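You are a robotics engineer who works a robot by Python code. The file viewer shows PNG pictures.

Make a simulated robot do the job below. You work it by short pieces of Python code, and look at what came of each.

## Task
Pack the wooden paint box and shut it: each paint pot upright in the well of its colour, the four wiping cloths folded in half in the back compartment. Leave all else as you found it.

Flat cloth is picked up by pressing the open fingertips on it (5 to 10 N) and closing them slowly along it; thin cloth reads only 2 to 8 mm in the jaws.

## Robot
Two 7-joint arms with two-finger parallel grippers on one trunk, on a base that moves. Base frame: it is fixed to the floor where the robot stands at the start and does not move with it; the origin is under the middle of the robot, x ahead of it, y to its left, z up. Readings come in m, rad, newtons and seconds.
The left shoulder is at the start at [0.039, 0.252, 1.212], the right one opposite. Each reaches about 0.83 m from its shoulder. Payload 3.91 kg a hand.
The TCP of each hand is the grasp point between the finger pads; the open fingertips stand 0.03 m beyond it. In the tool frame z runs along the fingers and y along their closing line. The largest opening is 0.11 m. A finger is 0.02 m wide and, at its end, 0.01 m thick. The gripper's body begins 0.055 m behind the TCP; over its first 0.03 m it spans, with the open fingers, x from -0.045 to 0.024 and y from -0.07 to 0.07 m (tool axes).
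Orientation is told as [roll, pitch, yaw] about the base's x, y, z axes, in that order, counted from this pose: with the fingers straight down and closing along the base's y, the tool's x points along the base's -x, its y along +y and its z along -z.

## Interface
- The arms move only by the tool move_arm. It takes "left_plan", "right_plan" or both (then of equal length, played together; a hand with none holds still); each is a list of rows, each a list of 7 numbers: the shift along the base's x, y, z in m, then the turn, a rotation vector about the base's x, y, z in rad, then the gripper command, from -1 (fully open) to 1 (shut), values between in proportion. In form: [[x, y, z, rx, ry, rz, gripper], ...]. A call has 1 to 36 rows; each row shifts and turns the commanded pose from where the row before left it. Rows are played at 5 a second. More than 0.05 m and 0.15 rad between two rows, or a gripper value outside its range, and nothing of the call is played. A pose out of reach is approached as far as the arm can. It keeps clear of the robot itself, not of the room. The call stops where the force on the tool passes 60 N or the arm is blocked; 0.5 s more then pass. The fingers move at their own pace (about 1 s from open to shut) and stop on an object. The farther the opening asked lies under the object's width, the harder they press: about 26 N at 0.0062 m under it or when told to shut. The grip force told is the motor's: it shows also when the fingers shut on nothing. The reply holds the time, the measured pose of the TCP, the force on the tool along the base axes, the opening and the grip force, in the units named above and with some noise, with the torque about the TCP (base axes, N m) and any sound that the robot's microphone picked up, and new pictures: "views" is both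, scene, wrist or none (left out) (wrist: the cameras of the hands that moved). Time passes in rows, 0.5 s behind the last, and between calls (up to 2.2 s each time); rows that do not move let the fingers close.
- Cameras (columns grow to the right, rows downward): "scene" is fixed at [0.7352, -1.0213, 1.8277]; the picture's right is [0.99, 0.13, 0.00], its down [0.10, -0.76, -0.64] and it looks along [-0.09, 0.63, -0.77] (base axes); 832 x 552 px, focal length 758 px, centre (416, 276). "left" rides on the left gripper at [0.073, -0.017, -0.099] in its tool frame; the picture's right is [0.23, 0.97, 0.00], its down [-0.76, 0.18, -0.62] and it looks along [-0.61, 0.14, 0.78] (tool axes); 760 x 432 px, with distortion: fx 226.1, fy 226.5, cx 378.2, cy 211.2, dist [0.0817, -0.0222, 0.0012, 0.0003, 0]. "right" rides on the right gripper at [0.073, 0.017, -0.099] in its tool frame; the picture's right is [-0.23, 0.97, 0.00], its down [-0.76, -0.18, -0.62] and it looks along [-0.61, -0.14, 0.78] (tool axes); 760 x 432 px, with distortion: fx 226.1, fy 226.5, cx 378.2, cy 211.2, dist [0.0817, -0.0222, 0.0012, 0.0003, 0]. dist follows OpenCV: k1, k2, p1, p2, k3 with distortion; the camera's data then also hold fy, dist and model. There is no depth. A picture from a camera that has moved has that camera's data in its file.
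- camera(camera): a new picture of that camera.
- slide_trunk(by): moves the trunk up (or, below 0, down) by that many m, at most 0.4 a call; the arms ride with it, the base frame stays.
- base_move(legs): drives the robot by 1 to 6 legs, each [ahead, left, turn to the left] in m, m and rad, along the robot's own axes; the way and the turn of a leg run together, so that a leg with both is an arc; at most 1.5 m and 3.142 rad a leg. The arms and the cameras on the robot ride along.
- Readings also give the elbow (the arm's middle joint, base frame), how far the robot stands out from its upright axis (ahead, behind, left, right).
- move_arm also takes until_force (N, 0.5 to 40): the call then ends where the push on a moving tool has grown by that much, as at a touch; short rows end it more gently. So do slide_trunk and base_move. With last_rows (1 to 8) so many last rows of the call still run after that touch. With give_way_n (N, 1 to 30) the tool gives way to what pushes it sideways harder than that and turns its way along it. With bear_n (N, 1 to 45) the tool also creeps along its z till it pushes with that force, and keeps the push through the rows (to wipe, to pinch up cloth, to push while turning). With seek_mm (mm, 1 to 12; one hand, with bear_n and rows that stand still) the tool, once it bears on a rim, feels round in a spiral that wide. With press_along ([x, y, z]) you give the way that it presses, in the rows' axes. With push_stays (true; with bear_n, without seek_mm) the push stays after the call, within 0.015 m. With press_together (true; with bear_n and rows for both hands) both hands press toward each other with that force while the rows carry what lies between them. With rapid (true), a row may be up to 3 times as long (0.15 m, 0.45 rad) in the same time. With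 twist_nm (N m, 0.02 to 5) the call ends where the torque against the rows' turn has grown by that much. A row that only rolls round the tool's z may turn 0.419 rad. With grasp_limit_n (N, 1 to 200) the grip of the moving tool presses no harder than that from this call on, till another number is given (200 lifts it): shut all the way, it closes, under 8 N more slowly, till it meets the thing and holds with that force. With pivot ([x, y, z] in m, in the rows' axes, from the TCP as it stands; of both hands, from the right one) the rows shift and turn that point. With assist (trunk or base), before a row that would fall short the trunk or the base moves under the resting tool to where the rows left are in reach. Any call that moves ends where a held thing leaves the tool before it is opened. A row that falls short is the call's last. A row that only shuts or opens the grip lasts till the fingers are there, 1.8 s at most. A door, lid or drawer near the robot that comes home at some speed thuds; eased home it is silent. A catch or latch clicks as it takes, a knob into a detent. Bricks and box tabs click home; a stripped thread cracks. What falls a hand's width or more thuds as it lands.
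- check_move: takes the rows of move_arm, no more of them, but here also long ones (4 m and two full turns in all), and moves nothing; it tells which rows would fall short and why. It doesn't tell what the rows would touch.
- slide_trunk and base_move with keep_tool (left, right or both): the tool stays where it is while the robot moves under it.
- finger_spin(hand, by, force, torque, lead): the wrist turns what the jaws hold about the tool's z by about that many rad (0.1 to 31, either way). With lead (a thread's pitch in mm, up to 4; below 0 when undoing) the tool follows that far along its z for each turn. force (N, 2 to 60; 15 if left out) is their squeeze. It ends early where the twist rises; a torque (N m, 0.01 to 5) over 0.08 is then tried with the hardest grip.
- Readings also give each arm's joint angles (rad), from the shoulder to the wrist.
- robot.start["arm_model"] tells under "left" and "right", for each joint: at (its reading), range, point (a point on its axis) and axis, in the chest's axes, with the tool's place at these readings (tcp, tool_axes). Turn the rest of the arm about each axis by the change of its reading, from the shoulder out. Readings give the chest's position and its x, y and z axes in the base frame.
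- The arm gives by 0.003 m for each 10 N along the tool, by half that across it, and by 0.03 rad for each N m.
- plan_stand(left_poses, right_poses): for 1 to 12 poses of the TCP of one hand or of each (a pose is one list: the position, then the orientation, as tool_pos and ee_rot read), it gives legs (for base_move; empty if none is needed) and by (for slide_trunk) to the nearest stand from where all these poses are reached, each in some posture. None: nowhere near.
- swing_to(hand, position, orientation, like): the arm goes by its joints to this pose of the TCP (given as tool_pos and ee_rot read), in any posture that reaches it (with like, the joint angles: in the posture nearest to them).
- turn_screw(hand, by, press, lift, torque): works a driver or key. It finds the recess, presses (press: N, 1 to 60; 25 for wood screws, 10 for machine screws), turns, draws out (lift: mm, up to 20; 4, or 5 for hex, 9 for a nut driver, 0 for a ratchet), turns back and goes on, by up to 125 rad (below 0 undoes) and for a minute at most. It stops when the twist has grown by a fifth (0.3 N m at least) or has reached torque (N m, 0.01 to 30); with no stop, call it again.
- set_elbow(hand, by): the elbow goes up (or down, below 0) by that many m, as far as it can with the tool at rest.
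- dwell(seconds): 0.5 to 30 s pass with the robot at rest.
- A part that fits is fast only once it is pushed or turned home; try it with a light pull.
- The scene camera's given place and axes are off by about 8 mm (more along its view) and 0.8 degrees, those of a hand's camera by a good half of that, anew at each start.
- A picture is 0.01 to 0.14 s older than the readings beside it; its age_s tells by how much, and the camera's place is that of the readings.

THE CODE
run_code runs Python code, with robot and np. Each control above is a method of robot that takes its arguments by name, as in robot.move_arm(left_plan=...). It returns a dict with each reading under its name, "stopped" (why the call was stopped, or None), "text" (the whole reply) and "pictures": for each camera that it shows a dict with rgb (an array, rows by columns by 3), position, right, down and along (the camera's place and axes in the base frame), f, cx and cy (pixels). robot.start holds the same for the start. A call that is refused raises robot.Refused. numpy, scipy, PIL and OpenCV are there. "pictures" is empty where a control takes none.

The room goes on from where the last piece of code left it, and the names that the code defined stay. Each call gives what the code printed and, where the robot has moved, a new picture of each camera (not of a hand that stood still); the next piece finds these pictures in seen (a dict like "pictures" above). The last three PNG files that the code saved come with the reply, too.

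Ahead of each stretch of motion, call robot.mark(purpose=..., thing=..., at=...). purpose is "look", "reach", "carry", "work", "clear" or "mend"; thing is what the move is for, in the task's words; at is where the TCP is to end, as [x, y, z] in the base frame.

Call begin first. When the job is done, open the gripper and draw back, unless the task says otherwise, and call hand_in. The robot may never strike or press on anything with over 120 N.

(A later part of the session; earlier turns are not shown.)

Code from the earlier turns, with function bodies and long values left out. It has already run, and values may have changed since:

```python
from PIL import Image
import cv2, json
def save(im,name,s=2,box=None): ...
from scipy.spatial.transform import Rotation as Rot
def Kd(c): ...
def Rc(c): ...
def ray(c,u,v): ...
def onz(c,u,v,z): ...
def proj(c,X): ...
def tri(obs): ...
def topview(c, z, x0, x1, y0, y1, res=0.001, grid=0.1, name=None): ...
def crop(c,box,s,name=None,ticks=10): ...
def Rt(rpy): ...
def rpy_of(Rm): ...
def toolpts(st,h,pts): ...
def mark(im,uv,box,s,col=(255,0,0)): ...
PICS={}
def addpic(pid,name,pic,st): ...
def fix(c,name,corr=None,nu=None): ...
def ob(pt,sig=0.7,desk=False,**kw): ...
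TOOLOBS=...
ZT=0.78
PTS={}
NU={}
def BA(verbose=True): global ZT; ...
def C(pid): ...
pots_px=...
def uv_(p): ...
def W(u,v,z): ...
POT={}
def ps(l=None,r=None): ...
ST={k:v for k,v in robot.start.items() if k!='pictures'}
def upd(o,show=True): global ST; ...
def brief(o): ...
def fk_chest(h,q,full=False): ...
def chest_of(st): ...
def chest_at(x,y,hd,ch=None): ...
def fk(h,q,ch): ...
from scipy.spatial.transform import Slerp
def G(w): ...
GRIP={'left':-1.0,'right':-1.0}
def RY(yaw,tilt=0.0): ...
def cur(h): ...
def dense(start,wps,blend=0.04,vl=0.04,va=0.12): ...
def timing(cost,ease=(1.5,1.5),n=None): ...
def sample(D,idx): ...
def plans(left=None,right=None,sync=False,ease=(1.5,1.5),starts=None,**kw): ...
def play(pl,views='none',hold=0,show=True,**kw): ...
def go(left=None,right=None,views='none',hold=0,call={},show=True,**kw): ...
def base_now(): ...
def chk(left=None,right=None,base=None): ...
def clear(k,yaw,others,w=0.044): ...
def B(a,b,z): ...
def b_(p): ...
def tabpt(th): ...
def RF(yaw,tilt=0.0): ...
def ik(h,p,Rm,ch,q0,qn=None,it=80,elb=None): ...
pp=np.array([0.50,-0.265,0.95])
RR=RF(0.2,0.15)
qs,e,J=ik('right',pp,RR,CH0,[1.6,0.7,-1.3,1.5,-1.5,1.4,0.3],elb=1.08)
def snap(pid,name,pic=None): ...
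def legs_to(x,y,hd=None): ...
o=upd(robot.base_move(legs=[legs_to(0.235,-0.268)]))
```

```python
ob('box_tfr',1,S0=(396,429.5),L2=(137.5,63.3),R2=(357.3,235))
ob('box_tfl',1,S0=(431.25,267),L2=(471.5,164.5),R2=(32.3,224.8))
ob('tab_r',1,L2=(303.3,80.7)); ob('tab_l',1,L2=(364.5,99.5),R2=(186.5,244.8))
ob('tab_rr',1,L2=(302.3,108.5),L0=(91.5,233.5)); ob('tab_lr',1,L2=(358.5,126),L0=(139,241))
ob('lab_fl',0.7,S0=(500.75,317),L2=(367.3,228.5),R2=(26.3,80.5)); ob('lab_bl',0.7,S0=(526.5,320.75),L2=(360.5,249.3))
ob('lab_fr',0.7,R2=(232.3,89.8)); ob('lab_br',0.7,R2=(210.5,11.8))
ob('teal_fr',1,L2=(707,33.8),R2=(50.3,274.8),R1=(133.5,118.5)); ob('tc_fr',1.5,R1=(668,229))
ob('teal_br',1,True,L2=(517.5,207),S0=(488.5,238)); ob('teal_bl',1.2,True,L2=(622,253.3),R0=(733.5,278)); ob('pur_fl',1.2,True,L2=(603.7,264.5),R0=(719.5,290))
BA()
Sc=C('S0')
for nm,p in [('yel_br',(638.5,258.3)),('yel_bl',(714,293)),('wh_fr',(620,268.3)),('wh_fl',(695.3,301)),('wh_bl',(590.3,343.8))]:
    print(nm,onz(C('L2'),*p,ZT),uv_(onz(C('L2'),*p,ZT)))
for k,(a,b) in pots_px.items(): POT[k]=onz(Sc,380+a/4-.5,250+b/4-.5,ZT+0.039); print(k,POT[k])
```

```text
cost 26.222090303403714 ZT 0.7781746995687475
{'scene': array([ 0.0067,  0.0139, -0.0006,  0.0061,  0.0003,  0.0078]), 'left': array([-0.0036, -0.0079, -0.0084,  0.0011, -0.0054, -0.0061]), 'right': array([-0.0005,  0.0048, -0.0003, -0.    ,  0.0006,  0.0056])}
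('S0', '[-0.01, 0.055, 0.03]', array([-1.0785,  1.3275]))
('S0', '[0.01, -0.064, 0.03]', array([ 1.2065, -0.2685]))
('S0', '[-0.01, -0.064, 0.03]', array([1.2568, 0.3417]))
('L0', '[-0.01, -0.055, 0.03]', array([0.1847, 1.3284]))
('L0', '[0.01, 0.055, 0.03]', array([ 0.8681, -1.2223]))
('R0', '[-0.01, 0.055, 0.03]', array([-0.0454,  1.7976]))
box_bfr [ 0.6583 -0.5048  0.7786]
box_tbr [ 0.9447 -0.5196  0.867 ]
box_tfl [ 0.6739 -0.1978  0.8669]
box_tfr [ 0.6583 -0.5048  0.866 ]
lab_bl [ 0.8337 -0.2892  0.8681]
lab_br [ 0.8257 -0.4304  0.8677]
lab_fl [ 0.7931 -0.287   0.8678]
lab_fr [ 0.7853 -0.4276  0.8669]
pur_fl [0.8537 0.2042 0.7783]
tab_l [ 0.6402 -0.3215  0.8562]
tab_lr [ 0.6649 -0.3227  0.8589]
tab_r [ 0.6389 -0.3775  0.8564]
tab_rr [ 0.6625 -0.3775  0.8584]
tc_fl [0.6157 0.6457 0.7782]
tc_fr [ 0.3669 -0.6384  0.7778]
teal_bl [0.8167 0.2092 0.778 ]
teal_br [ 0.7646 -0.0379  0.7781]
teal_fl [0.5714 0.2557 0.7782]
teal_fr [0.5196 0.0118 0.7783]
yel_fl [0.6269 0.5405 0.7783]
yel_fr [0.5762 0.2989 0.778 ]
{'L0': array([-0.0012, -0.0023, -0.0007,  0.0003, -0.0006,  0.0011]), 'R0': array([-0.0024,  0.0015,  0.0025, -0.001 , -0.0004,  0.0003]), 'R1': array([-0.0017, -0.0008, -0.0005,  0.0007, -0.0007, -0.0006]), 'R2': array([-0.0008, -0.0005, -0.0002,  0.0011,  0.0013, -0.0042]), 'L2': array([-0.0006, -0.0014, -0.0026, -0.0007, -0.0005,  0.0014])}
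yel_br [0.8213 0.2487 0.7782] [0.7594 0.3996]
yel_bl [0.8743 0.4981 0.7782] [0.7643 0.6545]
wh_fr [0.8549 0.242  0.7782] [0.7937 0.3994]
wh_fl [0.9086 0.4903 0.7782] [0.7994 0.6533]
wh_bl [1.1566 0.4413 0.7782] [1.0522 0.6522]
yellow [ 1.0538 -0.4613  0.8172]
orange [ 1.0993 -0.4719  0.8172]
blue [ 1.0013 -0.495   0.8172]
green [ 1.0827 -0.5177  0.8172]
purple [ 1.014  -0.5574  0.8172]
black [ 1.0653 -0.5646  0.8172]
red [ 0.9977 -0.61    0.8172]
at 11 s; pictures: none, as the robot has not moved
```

```python
ZP=ZT+0.039
robot.mark(purpose='reach',thing='blue paint pot',at=[1.0,-0.495,0.83])
o=upd(robot.base_move(legs=[legs_to(0.338,-0.268)],keep_tool='left')); print(ST['robot x, y, heading'],ST['stands out'])
if not o['stopped']:
    Rg=RF(0.25,0.08); p=POT['blue']-[0,0,0.016]-Rg[:,2]*0.03
    w=[(p+[-0.02,0,0.085],Rg,G(0.046))]
    print(chk(right=w))
    o=go(right=w,views='both',hold=1)
    snap('R3','right',o['pictures']['right'])
    crop(o['pictures']['right'],(100,0,660,300),2.5,'a.png',20)
```

```text
t 13.9 stopped None
  left [0.6664, -0.2988, 0.9887] [0.0, 0.007, 0.004] F [0.0, 0.0, -0.1] open 0.11 0.1 q [2.009, 0.091, -1.265, 2.012, -1.508, 1.871, -1.216] el [0.74, -0.013, 1.0851]
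  right [0.8349, -0.5323, 0.9501] [-0.003, 0.15, -2.944] F [0.0, 0.1, 0.0] open 0.11 0.0 q [1.885, 0.949, -1.208, 1.97, -1.709, 1.691, 0.778] el [0.6188, -0.773, 1.07]
[0.3329, -0.2641, -0.0] [0.58, 0.3, 0.32, 0.58]
every row is in reach
t 15.7 stopped None
  left [0.6662, -0.2989, 0.989] [0.0, 0.005, 0.003] F [0.0, 0.1, 0.3] open 0.11 0.0 q [2.009, 0.089, -1.265, 2.012, -1.508, 1.871, -1.216] el [0.7399, -0.0139, 1.086]
  right [0.9787, -0.4959, 0.9159] [0.0, 0.079, -2.896] F [-0.1, -0.1, 0.1] open 0.0461 0.2 q [1.932, 0.527, -1.279, 1.218, -1.803, 1.651, 0.405] el [0.7052, -0.6611, 1.0649]
   ["right joints allow a turn about the tool's z of: [2.618, -3.316]"]
at 16 s; pictures: scene, right, a.png
```

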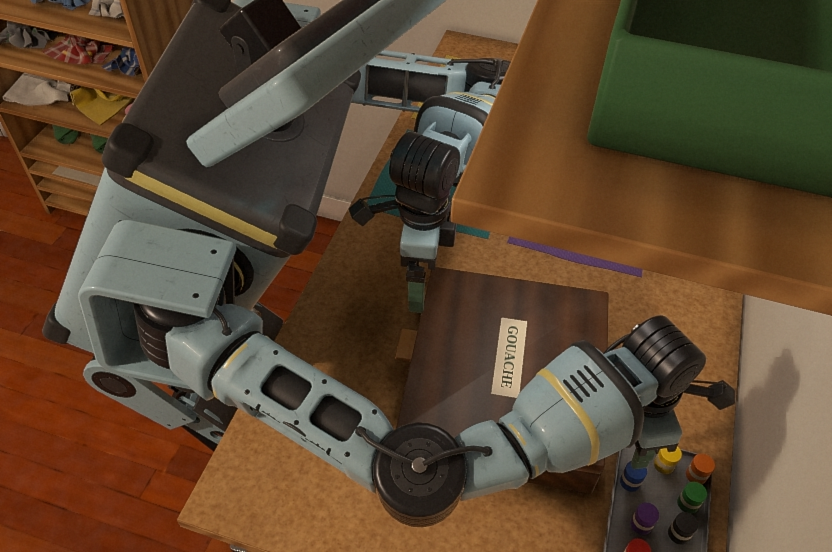

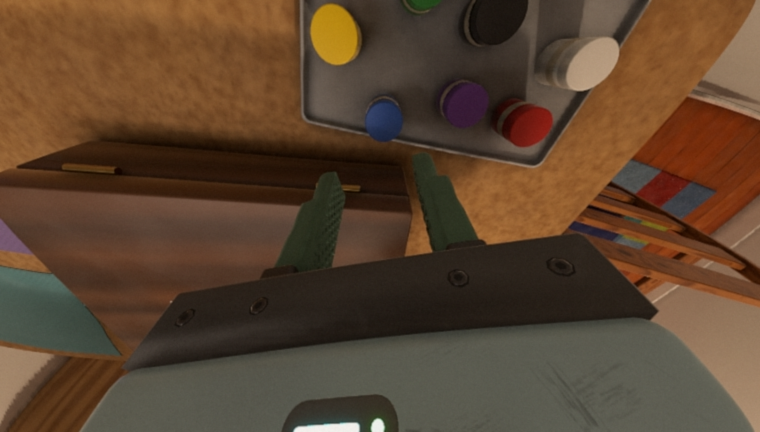

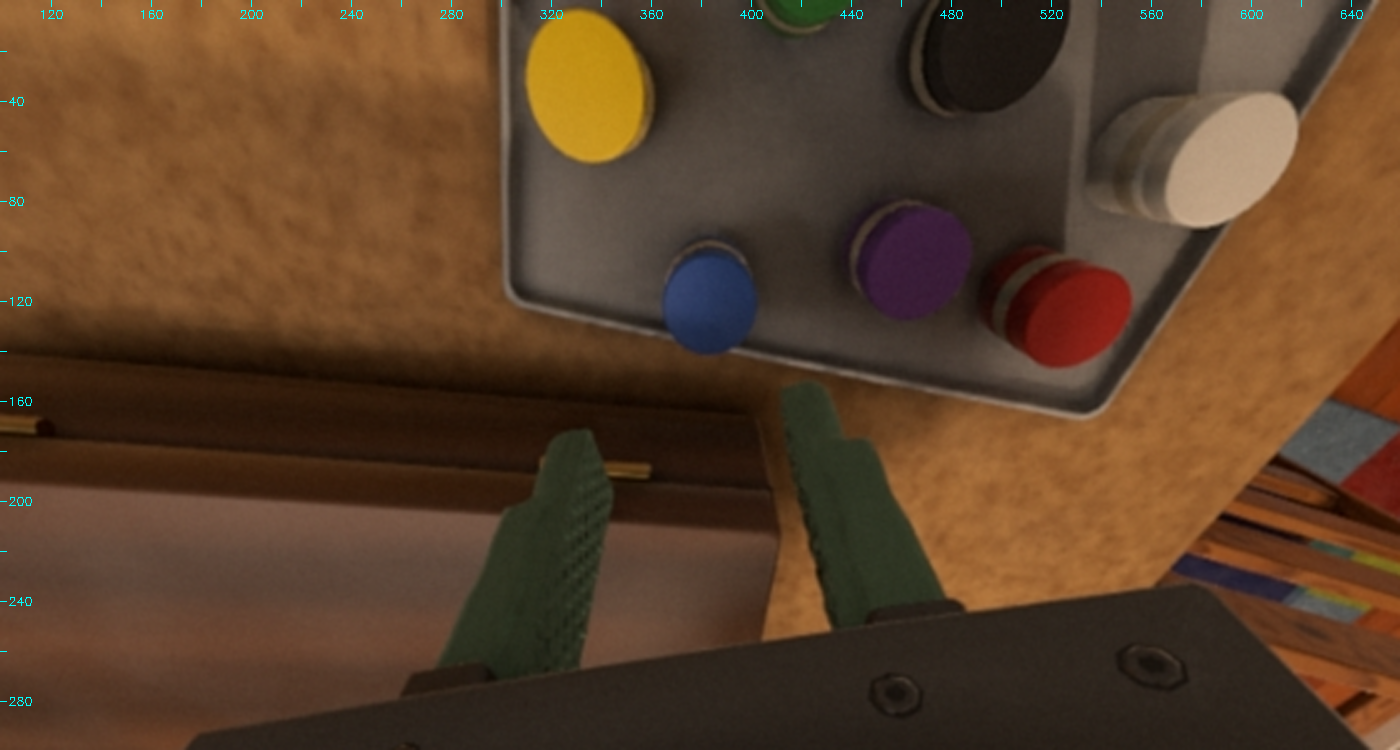

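```python
r3={'yellow':(588,86),'blue':(710,302),'purple':(916,262),'red':(1078,316)}
for k,(a,b) in r3.items():
    s=pots_px[k]; ob('pot_'+k,0.8 if k!='red' else 1.5,R3=(100+a/2.5-.5,b/2.5-.5),S0=(380+s[0]/4-.5,250+s[1]/4-.5))
ob('box_tbr',1,R3=(411.1,212.7)); ob('box_sbr',1,R3=(408.7,195.9),S0=(600.75,473.25)); ob('box_bbr',1,True,R3=(401.5,165.5),S0=(592.75,492.5))
for tp,uv in zip([(.01,-.023),(-.01,-.023),(.01,.023)],[(100+589/2.5-.5,430/2.5-.5),(100+613/2.5-.5,487/2.5-.5),(100+781/2.5-.5,386/2.5-.5)]): TOOLOBS.append(('R3','right',[*tp,.03],*uv,1.0))
BA()
Sc=C('S0'); c3=fix(PICS['R3']['pic'],'right')
ZP=np.mean([PTS['pot_'+k][2] for k in('yellow','blue','purple')]); print('ZP',ZP)
for k,(a,b) in {**r3,'white':(1232,160)}.items(): print(k,onz(C('R3'),100+a/2.5-.5,b/2.5-.5,ZP),'arm frame',onz(c3,100+a/2.5-.5,b/2.5-.5,ZP-NU['R3'][5]))
print('dia',np.linalg.norm(onz(C('R3'),100+663/2.5,302/2.5,ZP)-onz(C('R3'),100+757/2.5,302/2.5,ZP)))
for z in (0.835,0.84,0.845): print('hinge',b_(onz(C('R3'),359.5,187.9,z)),b_(onz(C('R3'),117.5,170,z)))
for k in PTS:
    if k.startswith(('box','tab')): print(k,b_(PTS[k]))
```

```text
cost 39.886052208559896 ZT 0.7789434200523281
{'scene': array([0.0065, 0.0141, 0.0004, 0.0057, 0.0001, 0.0084]), 'left': array([-0.0041, -0.0087, -0.008 ,  0.0012, -0.0054, -0.0061]), 'right': array([-0.0009,  0.0034,  0.0001,  0.0007,  0.0003,  0.006 ])}
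('S0', '[-0.01, 0.055, 0.03]', array([-1.1718,  1.2679]))
('S0', '[0.01, -0.064, 0.03]', array([ 1.2823, -0.023 ]))
('S0', '[-0.01, -0.064, 0.03]', array([1.3434, 0.575 ]))
('L0', '[-0.01, -0.055, 0.03]', array([0.2257, 1.3571]))
('L0', '[0.01, 0.055, 0.03]', array([ 0.8766, -1.2716]))
('R0', '[0.01, -0.055, 0.03]', array([-1.4422, -0.6887]))
('R0', '[-0.01, 0.055, 0.03]', array([-0.5679,  1.9411]))
('R3', '[0.01, -0.023, 0.03]', array([ 2.6226, -1.9364]))
('R3', '[-0.01, -0.023, 0.03]', array([3.1522, 1.6527]))
box_bbr [ 0.9459 -0.5198  0.7791]
box_bfr [ 0.6579 -0.5052  0.7794]
box_sbr [ 0.9453 -0.5213  0.8448]
box_tbr [ 0.9438 -0.5207  0.8683]
box_tfl [ 0.6737 -0.1984  0.8675]
box_tfr [ 0.6579 -0.5051  0.8665]
lab_bl [ 0.8333 -0.2899  0.8686]
lab_br [ 0.8252 -0.4312  0.8686]
lab_fl [ 0.7928 -0.2877  0.8683]
lab_fr [ 0.785  -0.4283  0.8678]
pot_blue [ 1.0001 -0.4976  0.8208]
pot_purple [ 1.0124 -0.5598  0.8213]
pot_red [ 0.997  -0.6127  0.8222]
pot_yellow [ 1.0519 -0.4639  0.8211]
pur_fl [0.8534 0.2024 0.779 ]
tab_l [ 0.64   -0.322   0.8568]
tab_lr [ 0.6646 -0.3232  0.8597]
tab_r [ 0.6386 -0.378   0.8571]
tab_rr [ 0.6621 -0.3779  0.8593]
tc_fl [0.6164 0.6432 0.7789]
tc_fr [ 0.3666 -0.638   0.7784]
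teal_bl [0.8164 0.2075 0.7788]
teal_br [ 0.7644 -0.039   0.7789]
teal_fl [0.5718 0.2544 0.779 ]
teal_fr [0.5199 0.0109 0.779 ]
yel_fl [0.6274 0.5384 0.7791]
yel_fr [0.5766 0.2975 0.7787]
{'L0': array([-0.0015, -0.0031, -0.0014,  0.0004, -0.0008,  0.0011]), 'R0': array([-0.002 ,  0.0011,  0.0024, -0.0011, -0.0005,  0.0008]), 'R1': array([-0.002 , -0.0006, -0.0006,  0.0008, -0.0007, -0.0001]), 'R2': array([-0.0014, -0.0006,  0.0002,  0.0008,  0.0016, -0.0036]), 'L2': array([-0.0006, -0.001 , -0.0026, -0.0008, -0.001 ,  0.0016]), 'R3': array([ 0.0002, -0.0012, -0.0002,  0.0005,  0.0004, -0.0016])}
ZP 0.8210706112148006
yellow [ 1.0519 -0.4639  0.8211] arm frame [ 1.0512 -0.4643  0.8227]
blue [ 1.0003 -0.4977  0.8211] arm frame [ 0.9996 -0.4982  0.8227]
purple [ 1.0124 -0.5599  0.8211] arm frame [ 1.0118 -0.5604  0.8227]
red [ 0.9971 -0.6135  0.8211] arm frame [ 0.9964 -0.6141  0.8227]
white [ 1.0371 -0.637   0.8211] arm frame [ 1.0364 -0.6375  0.8227]
dia 0.030122044044977273
hinge [ 0.1414 -0.1157  0.835 ] [0.1409 0.0813 0.835 ]
hinge [ 0.1441 -0.1161  0.84  ] [0.1437 0.0754 0.84  ]
hinge [ 0.1469 -0.1164  0.845 ] [0.1464 0.0695 0.845 ]
box_bfr [-0.1452 -0.158   0.7794]
box_tbr [ 0.1411 -0.1585  0.8683]
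tab_l [-0.1727  0.024   0.8568]
tab_r [-0.1711 -0.0319  0.8571]
box_tfl [-0.1455  0.1493  0.8675]
box_tfr [-0.1452 -0.1578  0.8665]
tab_lr [-0.1481  0.0242  0.8597]
tab_rr [-0.1477 -0.0305  0.8593]
box_bbr [ 0.1431 -0.1575  0.7791]
box_sbr [ 0.1427 -0.159   0.8448]
at 16 s; pictures: none, as the robot has not moved
```

```python
def overlay(pic,name,h,box,s,extra=[],fn='a.png',st=None):
    st=st or ST; c=fix(pic,name); im=crop(pic,box,s,None,20)
    if h:
        w=st[h+'_opening']/2
        for sy in(-1,1):
            pts=toolpts(st,h,[[.01,sy*w,-0.02],[.01,sy*w,.03],[-.01,sy*w,.03],[-.01,sy*w,-0.02]]); poly(im,c,pts,box,s,(255,0,0),False)
    for e in extra: poly(im,c,e,box,s,(0,255,0),True)
    if fn: Image.fromarray(im).save(fn)
    return im
def poly(im,c,pts,box,s,col,closed):
    pts=np.array(pts,float)
    if closed: pts=np.vstack([pts,pts[:1]])
    pts=np.vstack([np.linspace(pts[i],pts[i+1],12) for i in range(len(pts)-1)])
    uv=proj(c,pts); ok=uv[:,0]>-5000; q=((uv-np.array(box[:2])+.5)*s)
    for i in range(len(q)-1):
        if ok[i] and ok[i+1]: cv2.line(im,tuple(np.round(q[i]*16).astype(int)),tuple(np.round(q[i+1]*16).astype(int)),col,1,cv2.LINE_AA,4)
def circ(p,r=0.015,n=24): return [np.array(p)+r*np.array([np.cos(a),np.sin(a),0]) for a in np.linspace(0,2*np.pi,n,endpoint=False)]
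for k,(a,b) in {**r3,'white':(1232,160)}.items(): POT[k]=onz(c3,100+a/2.5-.5,b/2.5-.5,0.8225)
overlay(PICS['R3']['pic'],'right','right',(290,70,510,270),6,[circ(POT[k]) for k in('blue','purple')]);
```

```text
at 16 s; pictures: a.png
```

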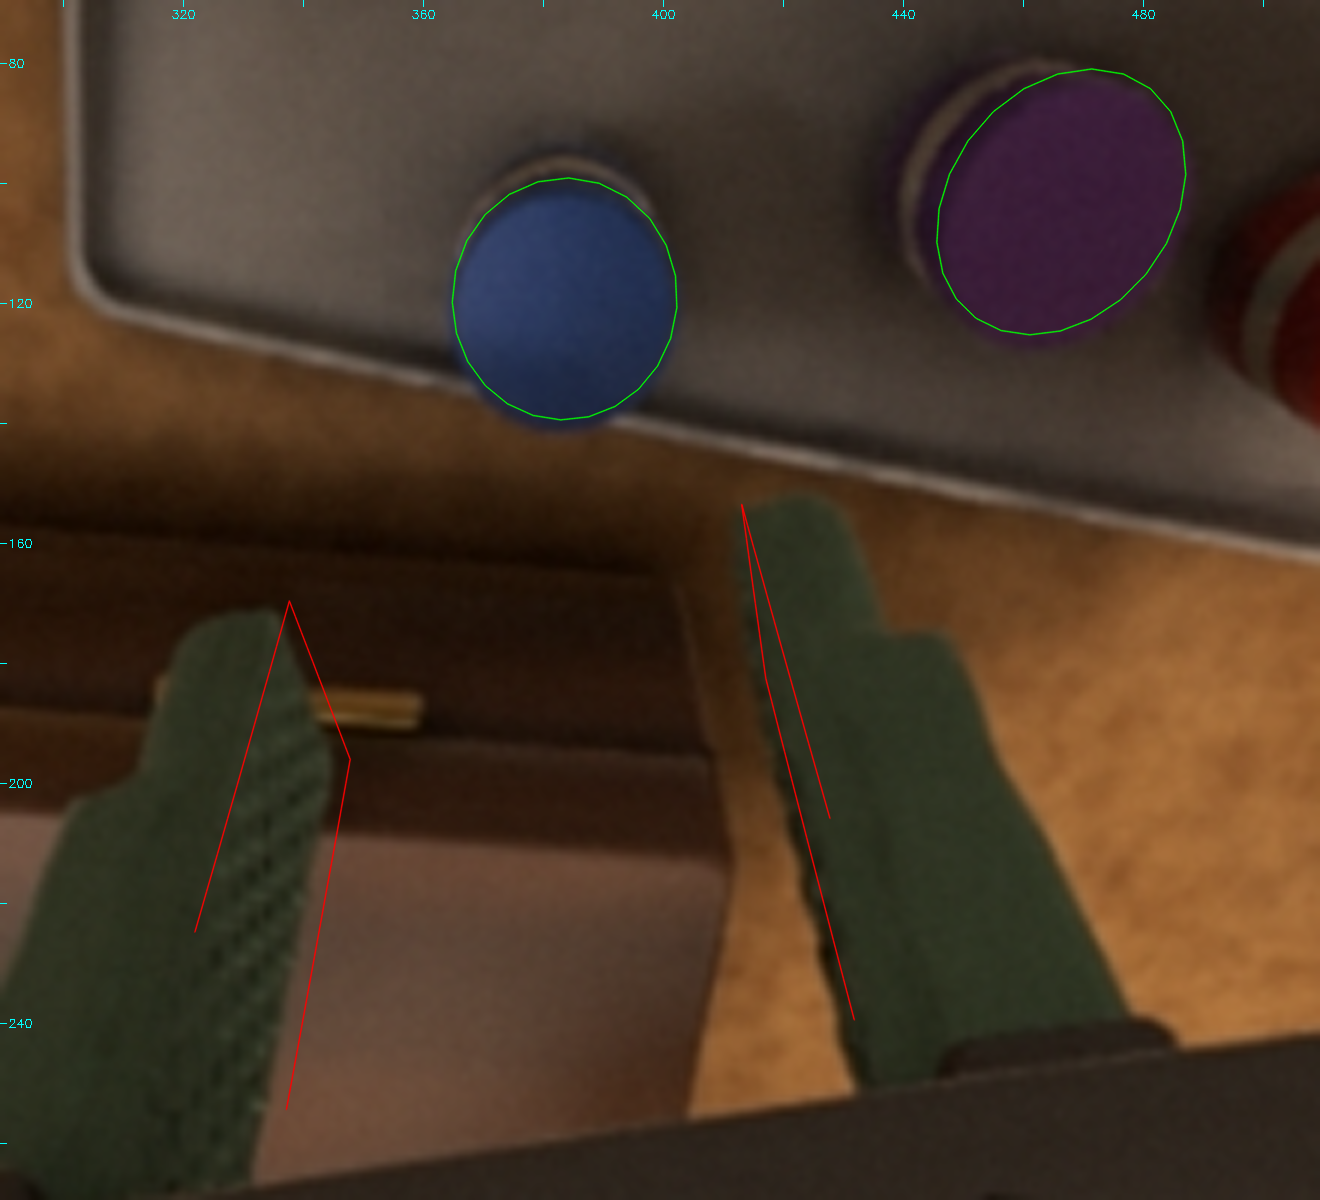

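```python
BC=(PTS['box_tfl']+PTS['box_tbr'])/2*np.array([1,1,0]); print('BC',BC)
DEPTH=0.015; WO=0.045
def gpose(top,Rg,depth=DEPTH): return np.array(top)-[0,0,depth]-Rg[:,2]*0.03
def addrow(pl,h,g):
    return {k:np.vstack([r,[0]*6+[g if k==h else r[-1,6]]]) for k,r in pl.items()}
def pick(top,Rg,via=(),h='right',wo=WO,views='wrist'):
    p=gpose(top,Rg); w=list(via)+[(p+[0,0,0.03],Rg,G(wo),0.03),(p,Rg,G(wo),0.015)]
    pl=plans(**{h:w},blend=0.015); pl=addrow(addrow(pl,h,G(wo)),h,G(0.018))
    return play(pl,views)
def touch_down(h,d=0.014,f=3.0,wo=WO,up=0.0,views='none'):
    g=GRIP[h]; n=int(np.ceil(d/0.0035))
    rows=[[0,0,-d/n,0,0,0,g]]*n
    return play({h:rows},views,until_force=f)
robot.mark(purpose='reach',thing='blue paint pot',at=gpose(POT['blue'],RF(0.25,0.08)).tolist())
Rg=RF(0.25,0.08); p=gpose(POT['blue'],Rg)
pl=plans(right=[(p+[0,0,0.035],Rg,G(WO),0.03),(p,Rg,G(WO),0.015)],blend=0.015); pl=addrow(pl,'right',G(0.018))
o=play(pl,'wrist')
overlay(o['pictures']['right'],'right','right',(240,0,560,270),4,[circ(POT['blue'])]);
```

```text
BC [ 0.8088 -0.3596  0.    ]
t 17.7 stopped None
  left [0.6662, -0.2988, 0.989] [0.0, 0.007, 0.003] F [0.1, 0.2, 0.0] open 0.11 0.1 q [2.009, 0.089, -1.265, 2.012, -1.508, 1.871, -1.216] el [0.7401, -0.013, 1.0859]
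  right [0.9977, -0.4981, 0.8382] [0.0, 0.08, -2.889] F [0.1, 0.0, 0.1] open 0.0286 25.7 q [1.834, 0.464, -1.316, 1.059, -1.859, 1.503, 0.311] el [0.7079, -0.642, 1.0321]
   ["right joints allow a turn about the tool's z of: [2.793, -3.316]"]
at 18 s; pictures: scene, right, a.png
```

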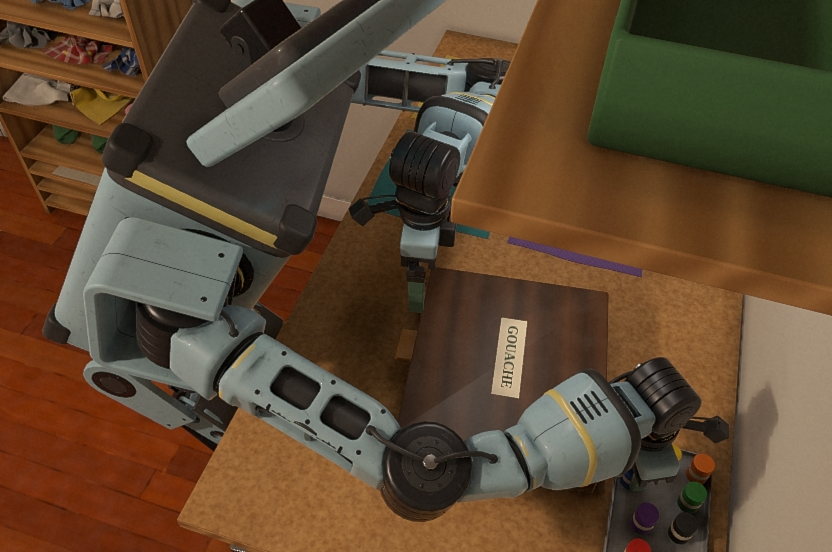

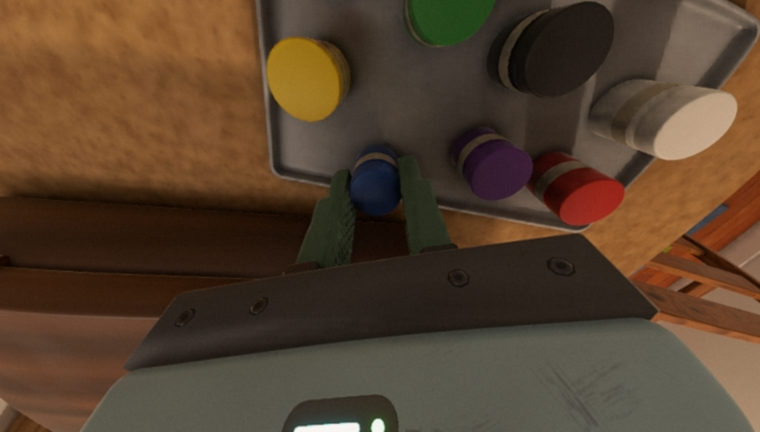

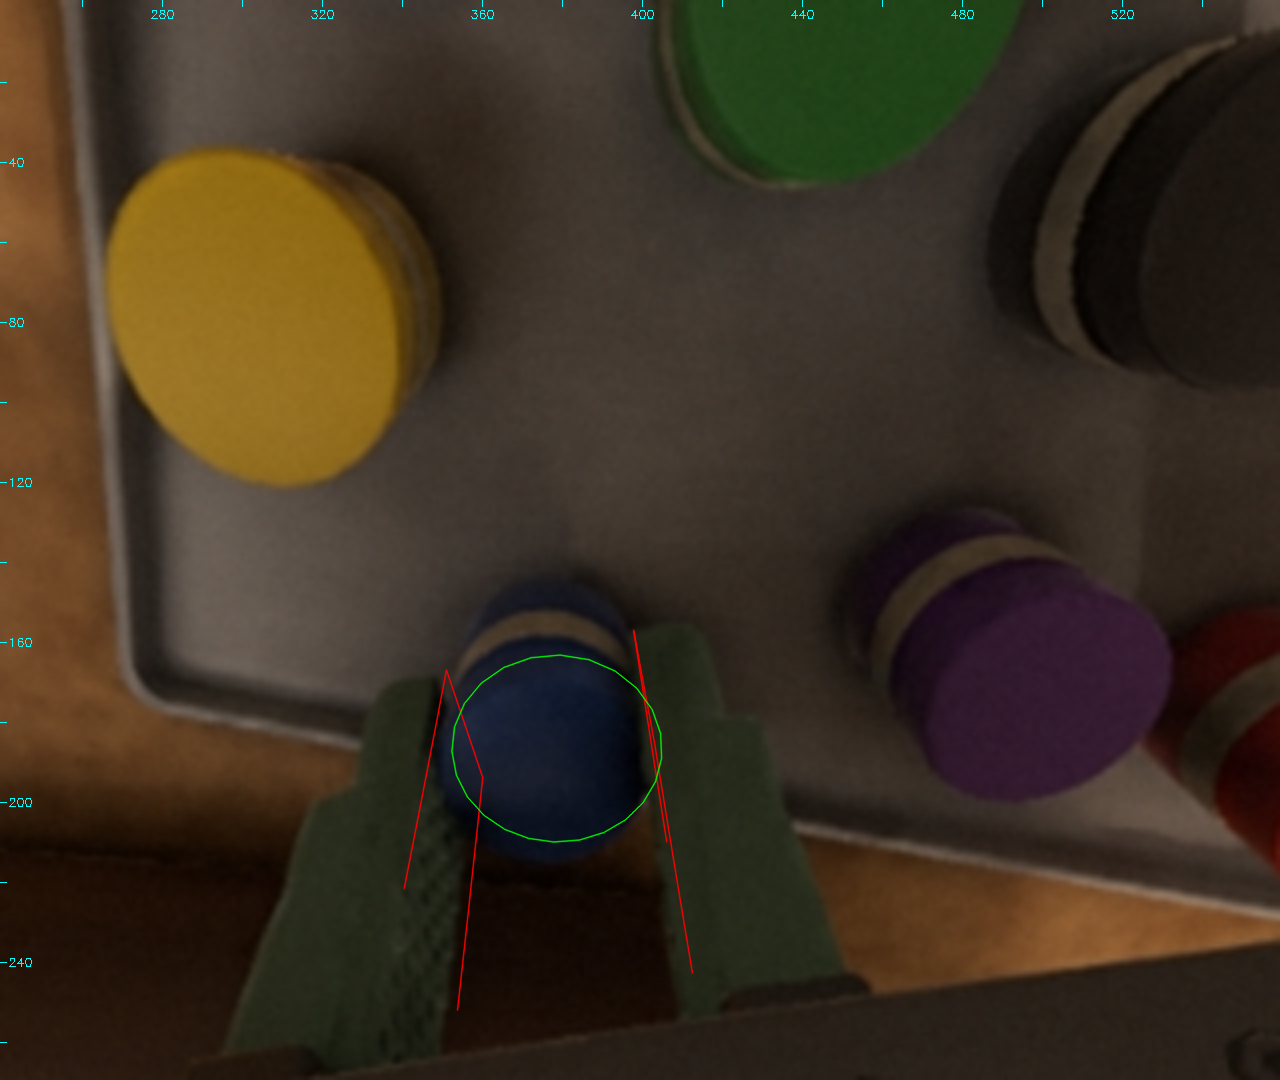

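```python
snap('R4','right',o['pictures']['right'])
STAGE={'blue':(-0.10,-0.225),'yellow':(-0.05,-0.225),'orange':(0.0,-0.225),'green':(0.05,-0.225),'purple':(0.10,-0.225)}
STAGED={}
def stage(k,lift=0.055,Rend=None,via=None):
    p0,R_=cur('right'); g=GRIP['right']; Re=R_ if Rend is None else Rend
    off=R_[:,2]*0.03; offe=Re[:,2]*0.03
    tipz=(p0+off)[2]
    end=B(*STAGE[k],tipz+0.003)-offe
    robot.mark(purpose='carry',thing=k+' paint pot',at=(end-[0,0,0.005]).tolist())
    w=[(p0+[0,0,lift+0.01],R_,g,0.025)]
    if via is not None: w.append((B(*via,tipz+lift+0.005)-off,R_,g,0.04))
    w+=[(end+[0,0,lift-0.01],Re,g,0.04),(end,Re,g,0.02)]
    t=chk(right=w)
    if 'every row' not in t: print(t); return
    o=go(right=w,blend=0.035,show=False)
    if o['stopped']: brief(o); return
    o=touch_down('right',0.014,2.5)
    p,R_=cur('right'); STAGED[k]=p+R_[:,2]*0.03+[0,0,DEPTH]; print('staged',k,STAGED[k])
    return o
o=stage('blue',via=(0.175,-0.235))
```

```text
t 22.5 stopped stopped in row 4 (right hand): the force on the tool changed by as much as was asked; the commanded pose now lies on the row's line, as far along as the tool got
  left [0.6661, -0.2987, 0.9892] [0.0, 0.007, 0.003] F [0.0, 0.1, 0.2] open 0.11 0.1 q [2.007, 0.091, -1.265, 2.012, -1.508, 1.871, -1.216] el [0.7389, -0.0131, 1.0859]
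  right [0.6952, -0.58, 0.8323] [-0.002, 0.08, -2.889] F [0.3, 0.0, 0.5] open 0.0286 26.3 q [1.58, 1.326, -1.333, 2.379, -1.894, 1.424, 0.801] el [0.503, -0.8339, 1.0571]
   ["right joints allow a turn about the tool's z of: [2.094, -3.84]", "stopped in row 4 (right hand): the force on the tool changed by as much as was asked; the commanded pose now lies on the row's line, as far along as the tool got"]
staged blue [ 0.6975 -0.5793  0.8174]
at 22 s; pictures: scene, right
```

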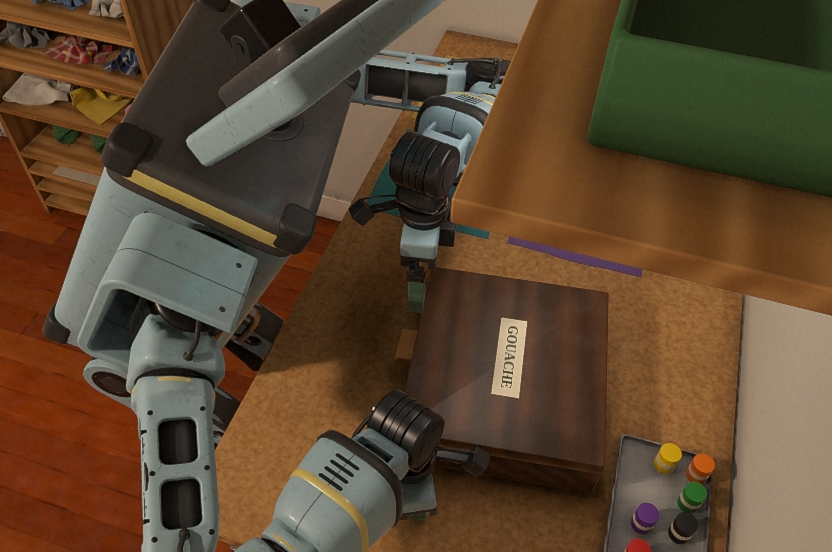

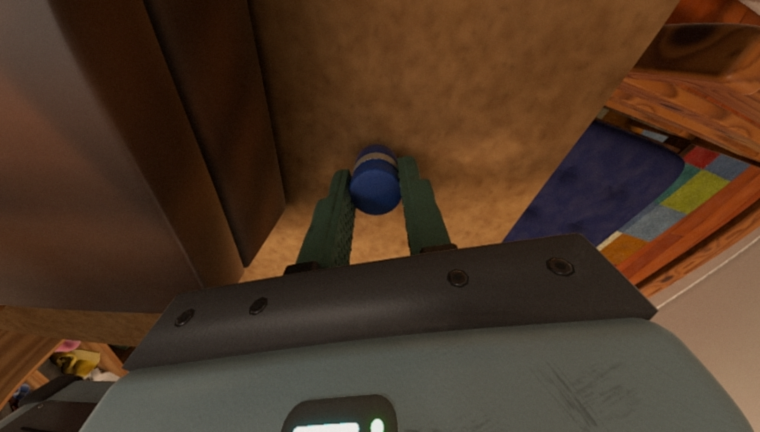

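```python
STAGE['black']=STAGE.pop('purple')
def release_rows(h,wo=WO): return [[0,0,0,0,0,0,G(wo)]]
def leave_to(top,Rg,via=None,h='right',above=0.035,lift=0.045,views='wrist',wo=WO,back=0.0):
    p0,R_=cur(h); pg=gpose(top,Rg); GR=G(wo)
    w=[(p0+[0,0,lift+0.01],R_,GR,0.03)]
    if via is not None:
        Rm=Slerp([0,1],Rot.from_matrix([R_,Rg]))(0.7).as_matrix()
        w.append((B(*via,pg[2]+above+0.02),Rm,GR,0.045))
    w.append((pg+[0,0,above],Rg,GR,0.04))
    t=chk(**{h:w+[(pg,Rg,GR)]})
    if 'every row' not in t: print(t); return
    old=GRIP[h]; GRIP[h]=GR; pl=plans(**{h:w},blend=0.035); GRIP[h]=old
    pl[h]=np.vstack([release_rows(h,wo),pl[h]])
    return play(pl,views)
Rg=RF(0.3,0.25)
robot.mark(purpose='reach',thing='yellow paint pot',at=gpose(POT['yellow'],Rg).tolist())
o=leave_to(POT['yellow'],Rg,via=(0.17,-0.215))
for k in ('orange','green','black'):
    a,b=pots_px[k]; POT[k]=onz(Sc,380+a/4-.5,250+b/4-.5,ZP)+[-0.0007,-0.0005,0.0015]
snap('R5','right')
overlay(PICS['R5']['pic'],'right','right',(200,0,760,290),2.8,[circ(POT[k]) for k in POT if k!='blue']);
```

```text
t 25.9 stopped None
  left [0.666, -0.2988, 0.9892] [0.0, 0.005, 0.003] F [-0.1, 0.0, 0.4] open 0.11 0.1 q [2.009, 0.089, -1.265, 2.012, -1.506, 1.871, -1.216] el [0.7399, -0.014, 1.0861]
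  right [1.0432, -0.466, 0.8717] [0.0, 0.246, -2.845] F [0.0, -0.2, 0.1] open 0.0446 0.1 q [1.876, 0.37, -1.269, 0.949, -1.92, 1.396, 0.246] el [0.721, -0.612, 1.0439]
   ["right joints allow a turn about the tool's z of: [2.793, -3.142]"]
at 26 s; pictures: scene, right, a.png
```

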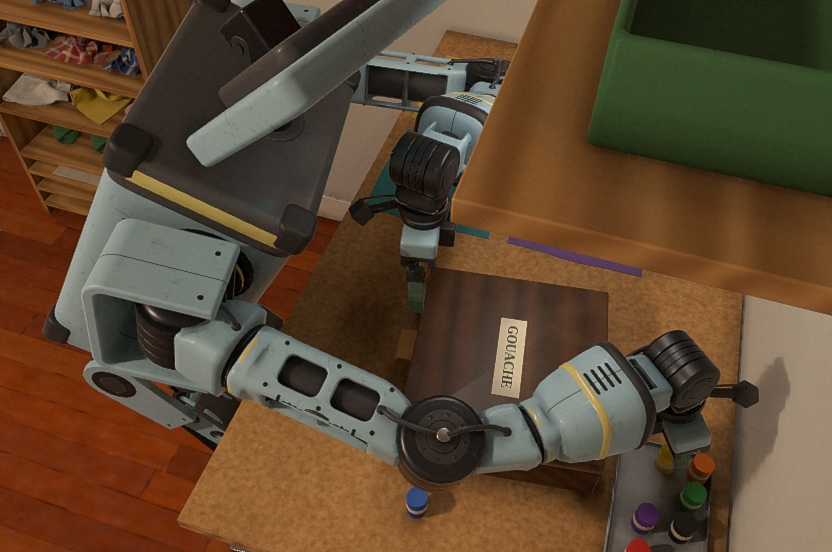

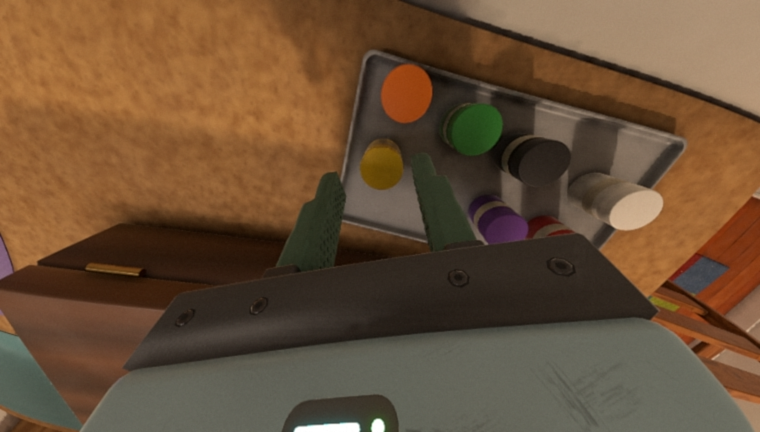

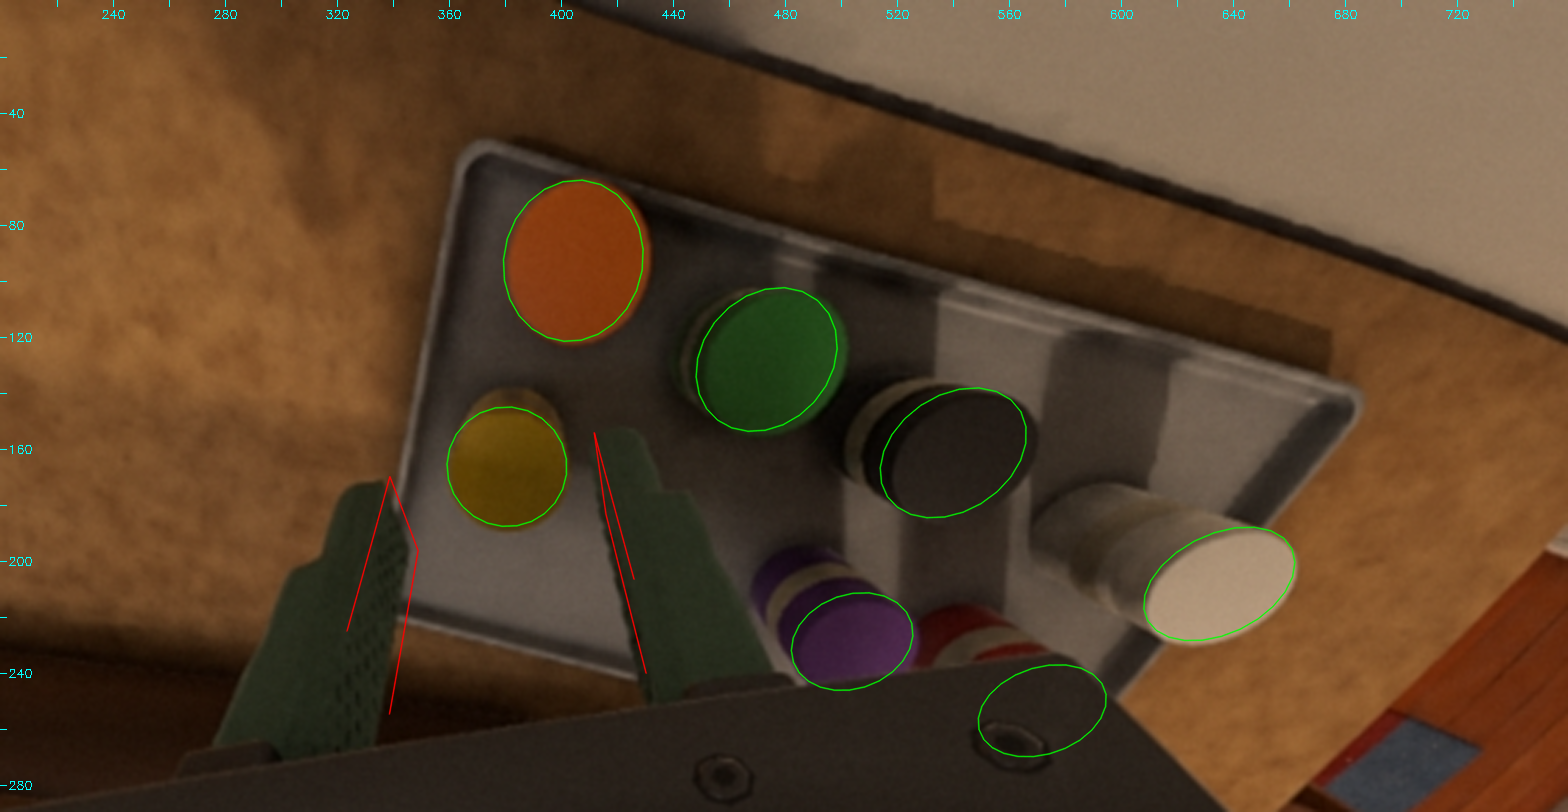

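```python
c5=fix(PICS['R5']['pic'],'right')
for k,(a,b) in {'orange':(579,261),'green':(772,360),'black':(960,452),'yellow':(507,469),'white':(1221,587)}.items():
    n=onz(c5,200+a/2.8-.5,b/2.8-.5,0.8225); print(k,n-POT[k]); POT[k]=n
YB=0.0015
def gpose(top,Rg,depth=DEPTH): return np.array(top)-[0,0,depth]-Rg[:,2]*0.03+Rg[:,1]*YB
def grasp(top,Rg,h='right',views='none'):
    p=gpose(top,Rg)
    pl=plans(**{h:[(p,Rg,GRIP[h],0.015)]}); pl=addrow(pl,h,G(0.018))
    o=play(pl,views,show=False); ok=(not o['stopped']) and 0.026<o[h+'_opening']<0.032
    print('grasp',ok,o[h+'_opening'],o[h+'_grasp_force'],o[h+'_force'],o['stopped']); return ok
Rg=RF(0.3,0.25)
if grasp(POT['yellow'],Rg):
    o=stage('yellow',via=(0.185,-0.225))
    if o is not None:
        Rg=RF(0.45,0.55)
        robot.mark(purpose='reach',thing='orange paint pot',at=gpose(POT['orange'],Rg).tolist())
        o=leave_to(POT['orange'],Rg,via=(0.19,-0.215),wo=0.043)
        overlay(o['pictures']['right'],'right','right',(200,30,620,290),3.5,[circ(POT[k]) for k in ('orange','green','black')]);
```

```text
orange [ 0.0008 -0.0014 -0.0001]
green [ 0.0006 -0.0015 -0.0001]
black [ 0.0009 -0.0017 -0.0001]
yellow [-0.     -0.0002  0.    ]
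white [-0.0002 -0.0009  0.    ]
grasp True 0.0284 25.7 [0.0, -0.1, 0.3] None
t 32.4 stopped stopped in row 4 (right hand): the force on the tool changed by as much as was asked; the commanded pose now lies on the row's line, as far along as the tool got
  left [0.666, -0.2986, 0.9891] [0.0, 0.007, 0.003] F [0.0, 0.1, 0.4] open 0.11 0.1 q [2.005, 0.091, -1.267, 2.012, -1.51, 1.869, -1.216] el [0.7387, -0.013, 1.0858]
  right [0.7395, -0.5843, 0.8305] [0.0, 0.253, -2.836] F [0.1, 0.0, 0.8] open 0.0284 25.8 q [1.534, 1.332, -1.295, 2.313, -2.005, 1.267, 0.705] el [0.5, -0.835, 1.055]
   ["right joints allow a turn about the tool's z of: [2.269, -3.665]", "stopped in row 4 (right hand): the force on the tool changed by as much as was asked; the commanded pose now lies on the row's line, as far along as the tool got"]
staged yellow [ 0.7467 -0.582   0.8165]
t 35.7 stopped None
  left [0.666, -0.2988, 0.9892] [0.0, 0.005, 0.003] F [-0.1, -0.1, 0.4] open 0.11 0.1 q [2.005, 0.091, -1.269, 2.012, -1.51, 1.869, -1.216] el [0.7392, -0.0131, 1.087]
  right [1.0837, -0.4838, 0.8682] [0.002, 0.55, -2.693] F [-0.1, -0.2, -0.4] open 0.0434 0.0 q [1.791, 0.45, -1.187, 0.974, -1.939, 1.073, 0.014] el [0.7061, -0.638, 1.0251]
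   ["right joints allow a turn about the tool's z of: [3.142, -2.967]"]
at 36 s; pictures: scene, right, a.png
```

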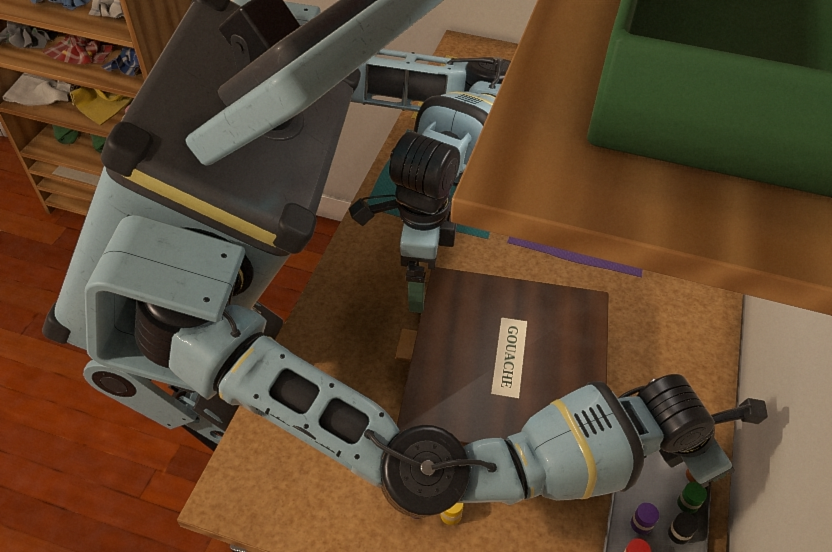

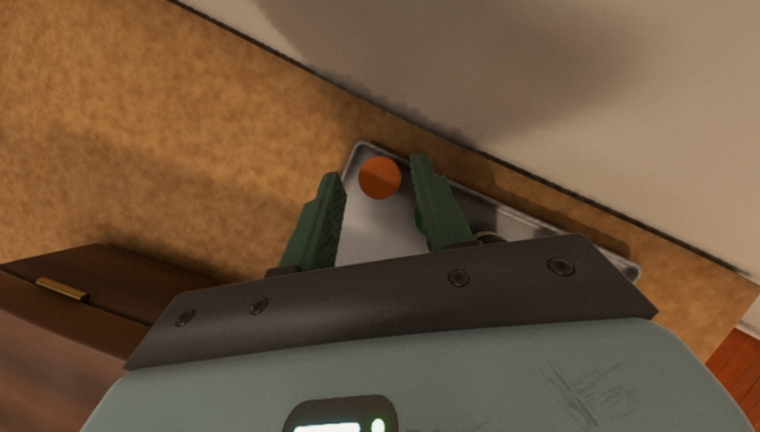

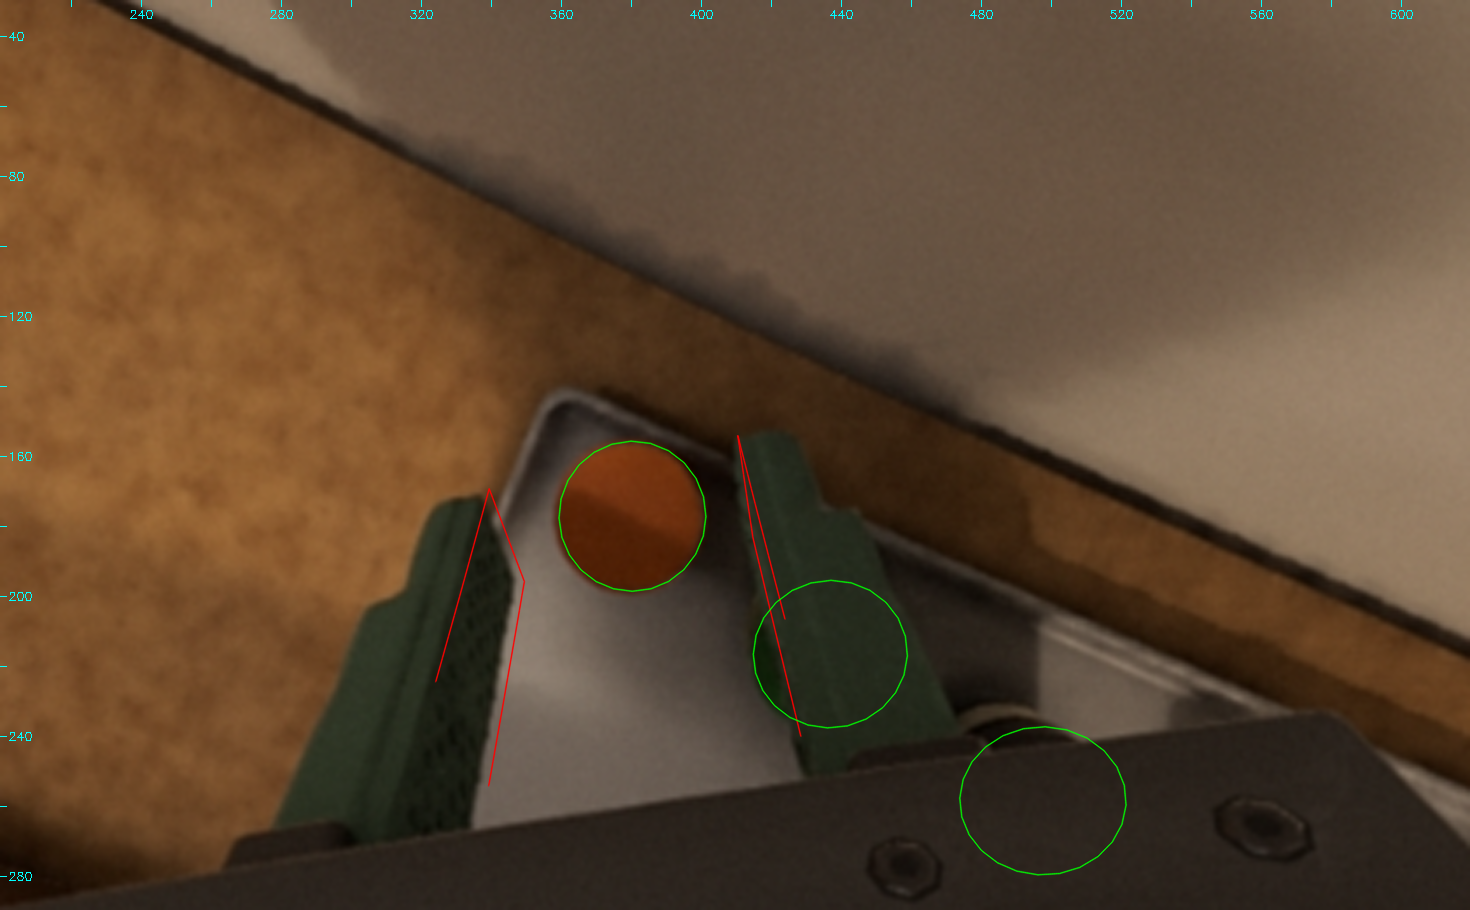

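```python
HELD={}
def gpose(top,Rg,depth=None,fwd=None):
    tl=np.arccos(-Rg[2,2]); f=np.array([Rg[0,2],Rg[1,2],0]); f=f/np.linalg.norm(f) if tl>0.01 else f*0
    if depth is None: depth=0.012 if tl>0.4 else DEPTH
    if fwd is None: fwd=0.004 if tl>0.4 else 0
    return np.array(top)-[0,0,depth]-Rg[:,2]*0.03+Rg[:,1]*YB+f*fwd
def grasp(top,Rg,h='right',views='none',**kw):
    p=gpose(top,Rg,**kw)
    pl=plans(**{h:[(p,Rg,GRIP[h],0.015)]}); pl=addrow(pl,h,G(0.018))
    o=play(pl,views,show=False); ok=(not o['stopped']) and 0.026<o[h+'_opening']<0.032
    p,R_=cur(h); HELD[h]=R_.T@(np.array(top)-p)
    print('grasp',ok,o[h+'_opening'],o[h+'_grasp_force'],o[h+'_force'],o['stopped'],HELD[h]); return ok
def stage(k,lift=0.055,Rend=None,via=None):
    p0,R_=cur('right'); g=GRIP['right']; Re=R_ if Rend is None else Rend
    off=R_@HELD['right']; offe=Re@HELD['right']
    end=B(*STAGE[k],0.8225)-offe
    robot.mark(purpose='carry',thing=k+' paint pot',at=(end-[0,0,0.005]).tolist())
    w=[(p0+[0,0,lift+0.01],R_,g,0.025)]
    if via is not None: w.append((B(*via,0.8225+lift+0.005)-off,R_,g,0.04))
    w+=[(end+[0,0,lift-0.005],Re,g,0.04),(end,Re,g,0.02)]
    t=chk(right=w)
    if 'every row' not in t: print(t); return
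    o=go(right=w,blend=0.03,show=False)
    if o['stopped']: brief(o); return
    o=touch_down('right',0.014,2.5)
    p,R_=cur('right'); STAGED[k]=p+R_@HELD['right']; print('staged',k,STAGED[k])
    return o
Rg=RF(0.45,0.55)
if grasp(POT['orange'],Rg):
    o=stage('orange',via=(0.205,-0.225))
    if o is not None:
        robot.mark(purpose='reach',thing='green paint pot',at=gpose(POT['green'],Rg).tolist())
        o=leave_to(POT['green'],Rg,via=(0.19,-0.22),wo=0.043)
        overlay(o['pictures']['right'],'right','right',(200,30,620,290),3.5,[circ(POT[k]) for k in ('green','black')]);
```

```text
grasp True 0.0284 26.2 [0.4, -0.5, 2.3] None [ 0.003  -0.0025  0.0178]
t 41.8 stopped stopped in row 3 (right hand): the force on the tool changed by as much as was asked; the commanded pose now lies on the row's line, as far along as the tool got
  left [0.6659, -0.2987, 0.9891] [0.0, 0.007, 0.003] F [0.1, 0.1, 0.4] open 0.11 0.2 q [2.004, 0.091, -1.269, 2.012, -1.511, 1.868, -1.218] el [0.7392, -0.0131, 1.087]
  right [0.7876, -0.5916, 0.8308] [0.002, 0.552, -2.686] F [-0.2, -0.1, 0.6] open 0.0284 26.4 q [1.354, 1.391, -1.173, 2.234, -2.128, 0.892, 0.499] el [0.4769, -0.8409, 1.0551]
   ["right joints allow a turn about the tool's z of: [2.443, -3.491]", "stopped in row 3 (right hand): the force on the tool changed by as much as was asked; the commanded pose now lies on the row's line, as far along as the tool got"]
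staged orange [ 0.7972 -0.5842  0.8172]
t 44.9 stopped None
  left [0.666, -0.2988, 0.9892] [0.0, 0.005, 0.003] F [-0.1, 0.1, 0.3] open 0.11 0.2 q [2.004, 0.091, -1.269, 2.012, -1.511, 1.869, -1.218] el [0.7392, -0.0131, 1.087]
  right [1.0705, -0.5274, 0.8712] [-0.002, 0.548, -2.693] F [-0.2, -0.1, 0.3] open 0.0434 0.0 q [1.745, 0.552, -1.114, 1.056, -1.937, 1.11, -0.033] el [0.6899, -0.6701, 1.0181]
   ["right joints allow a turn about the tool's z of: [3.142, -2.967]"]
at 45 s; pictures: scene, right, a.png
```

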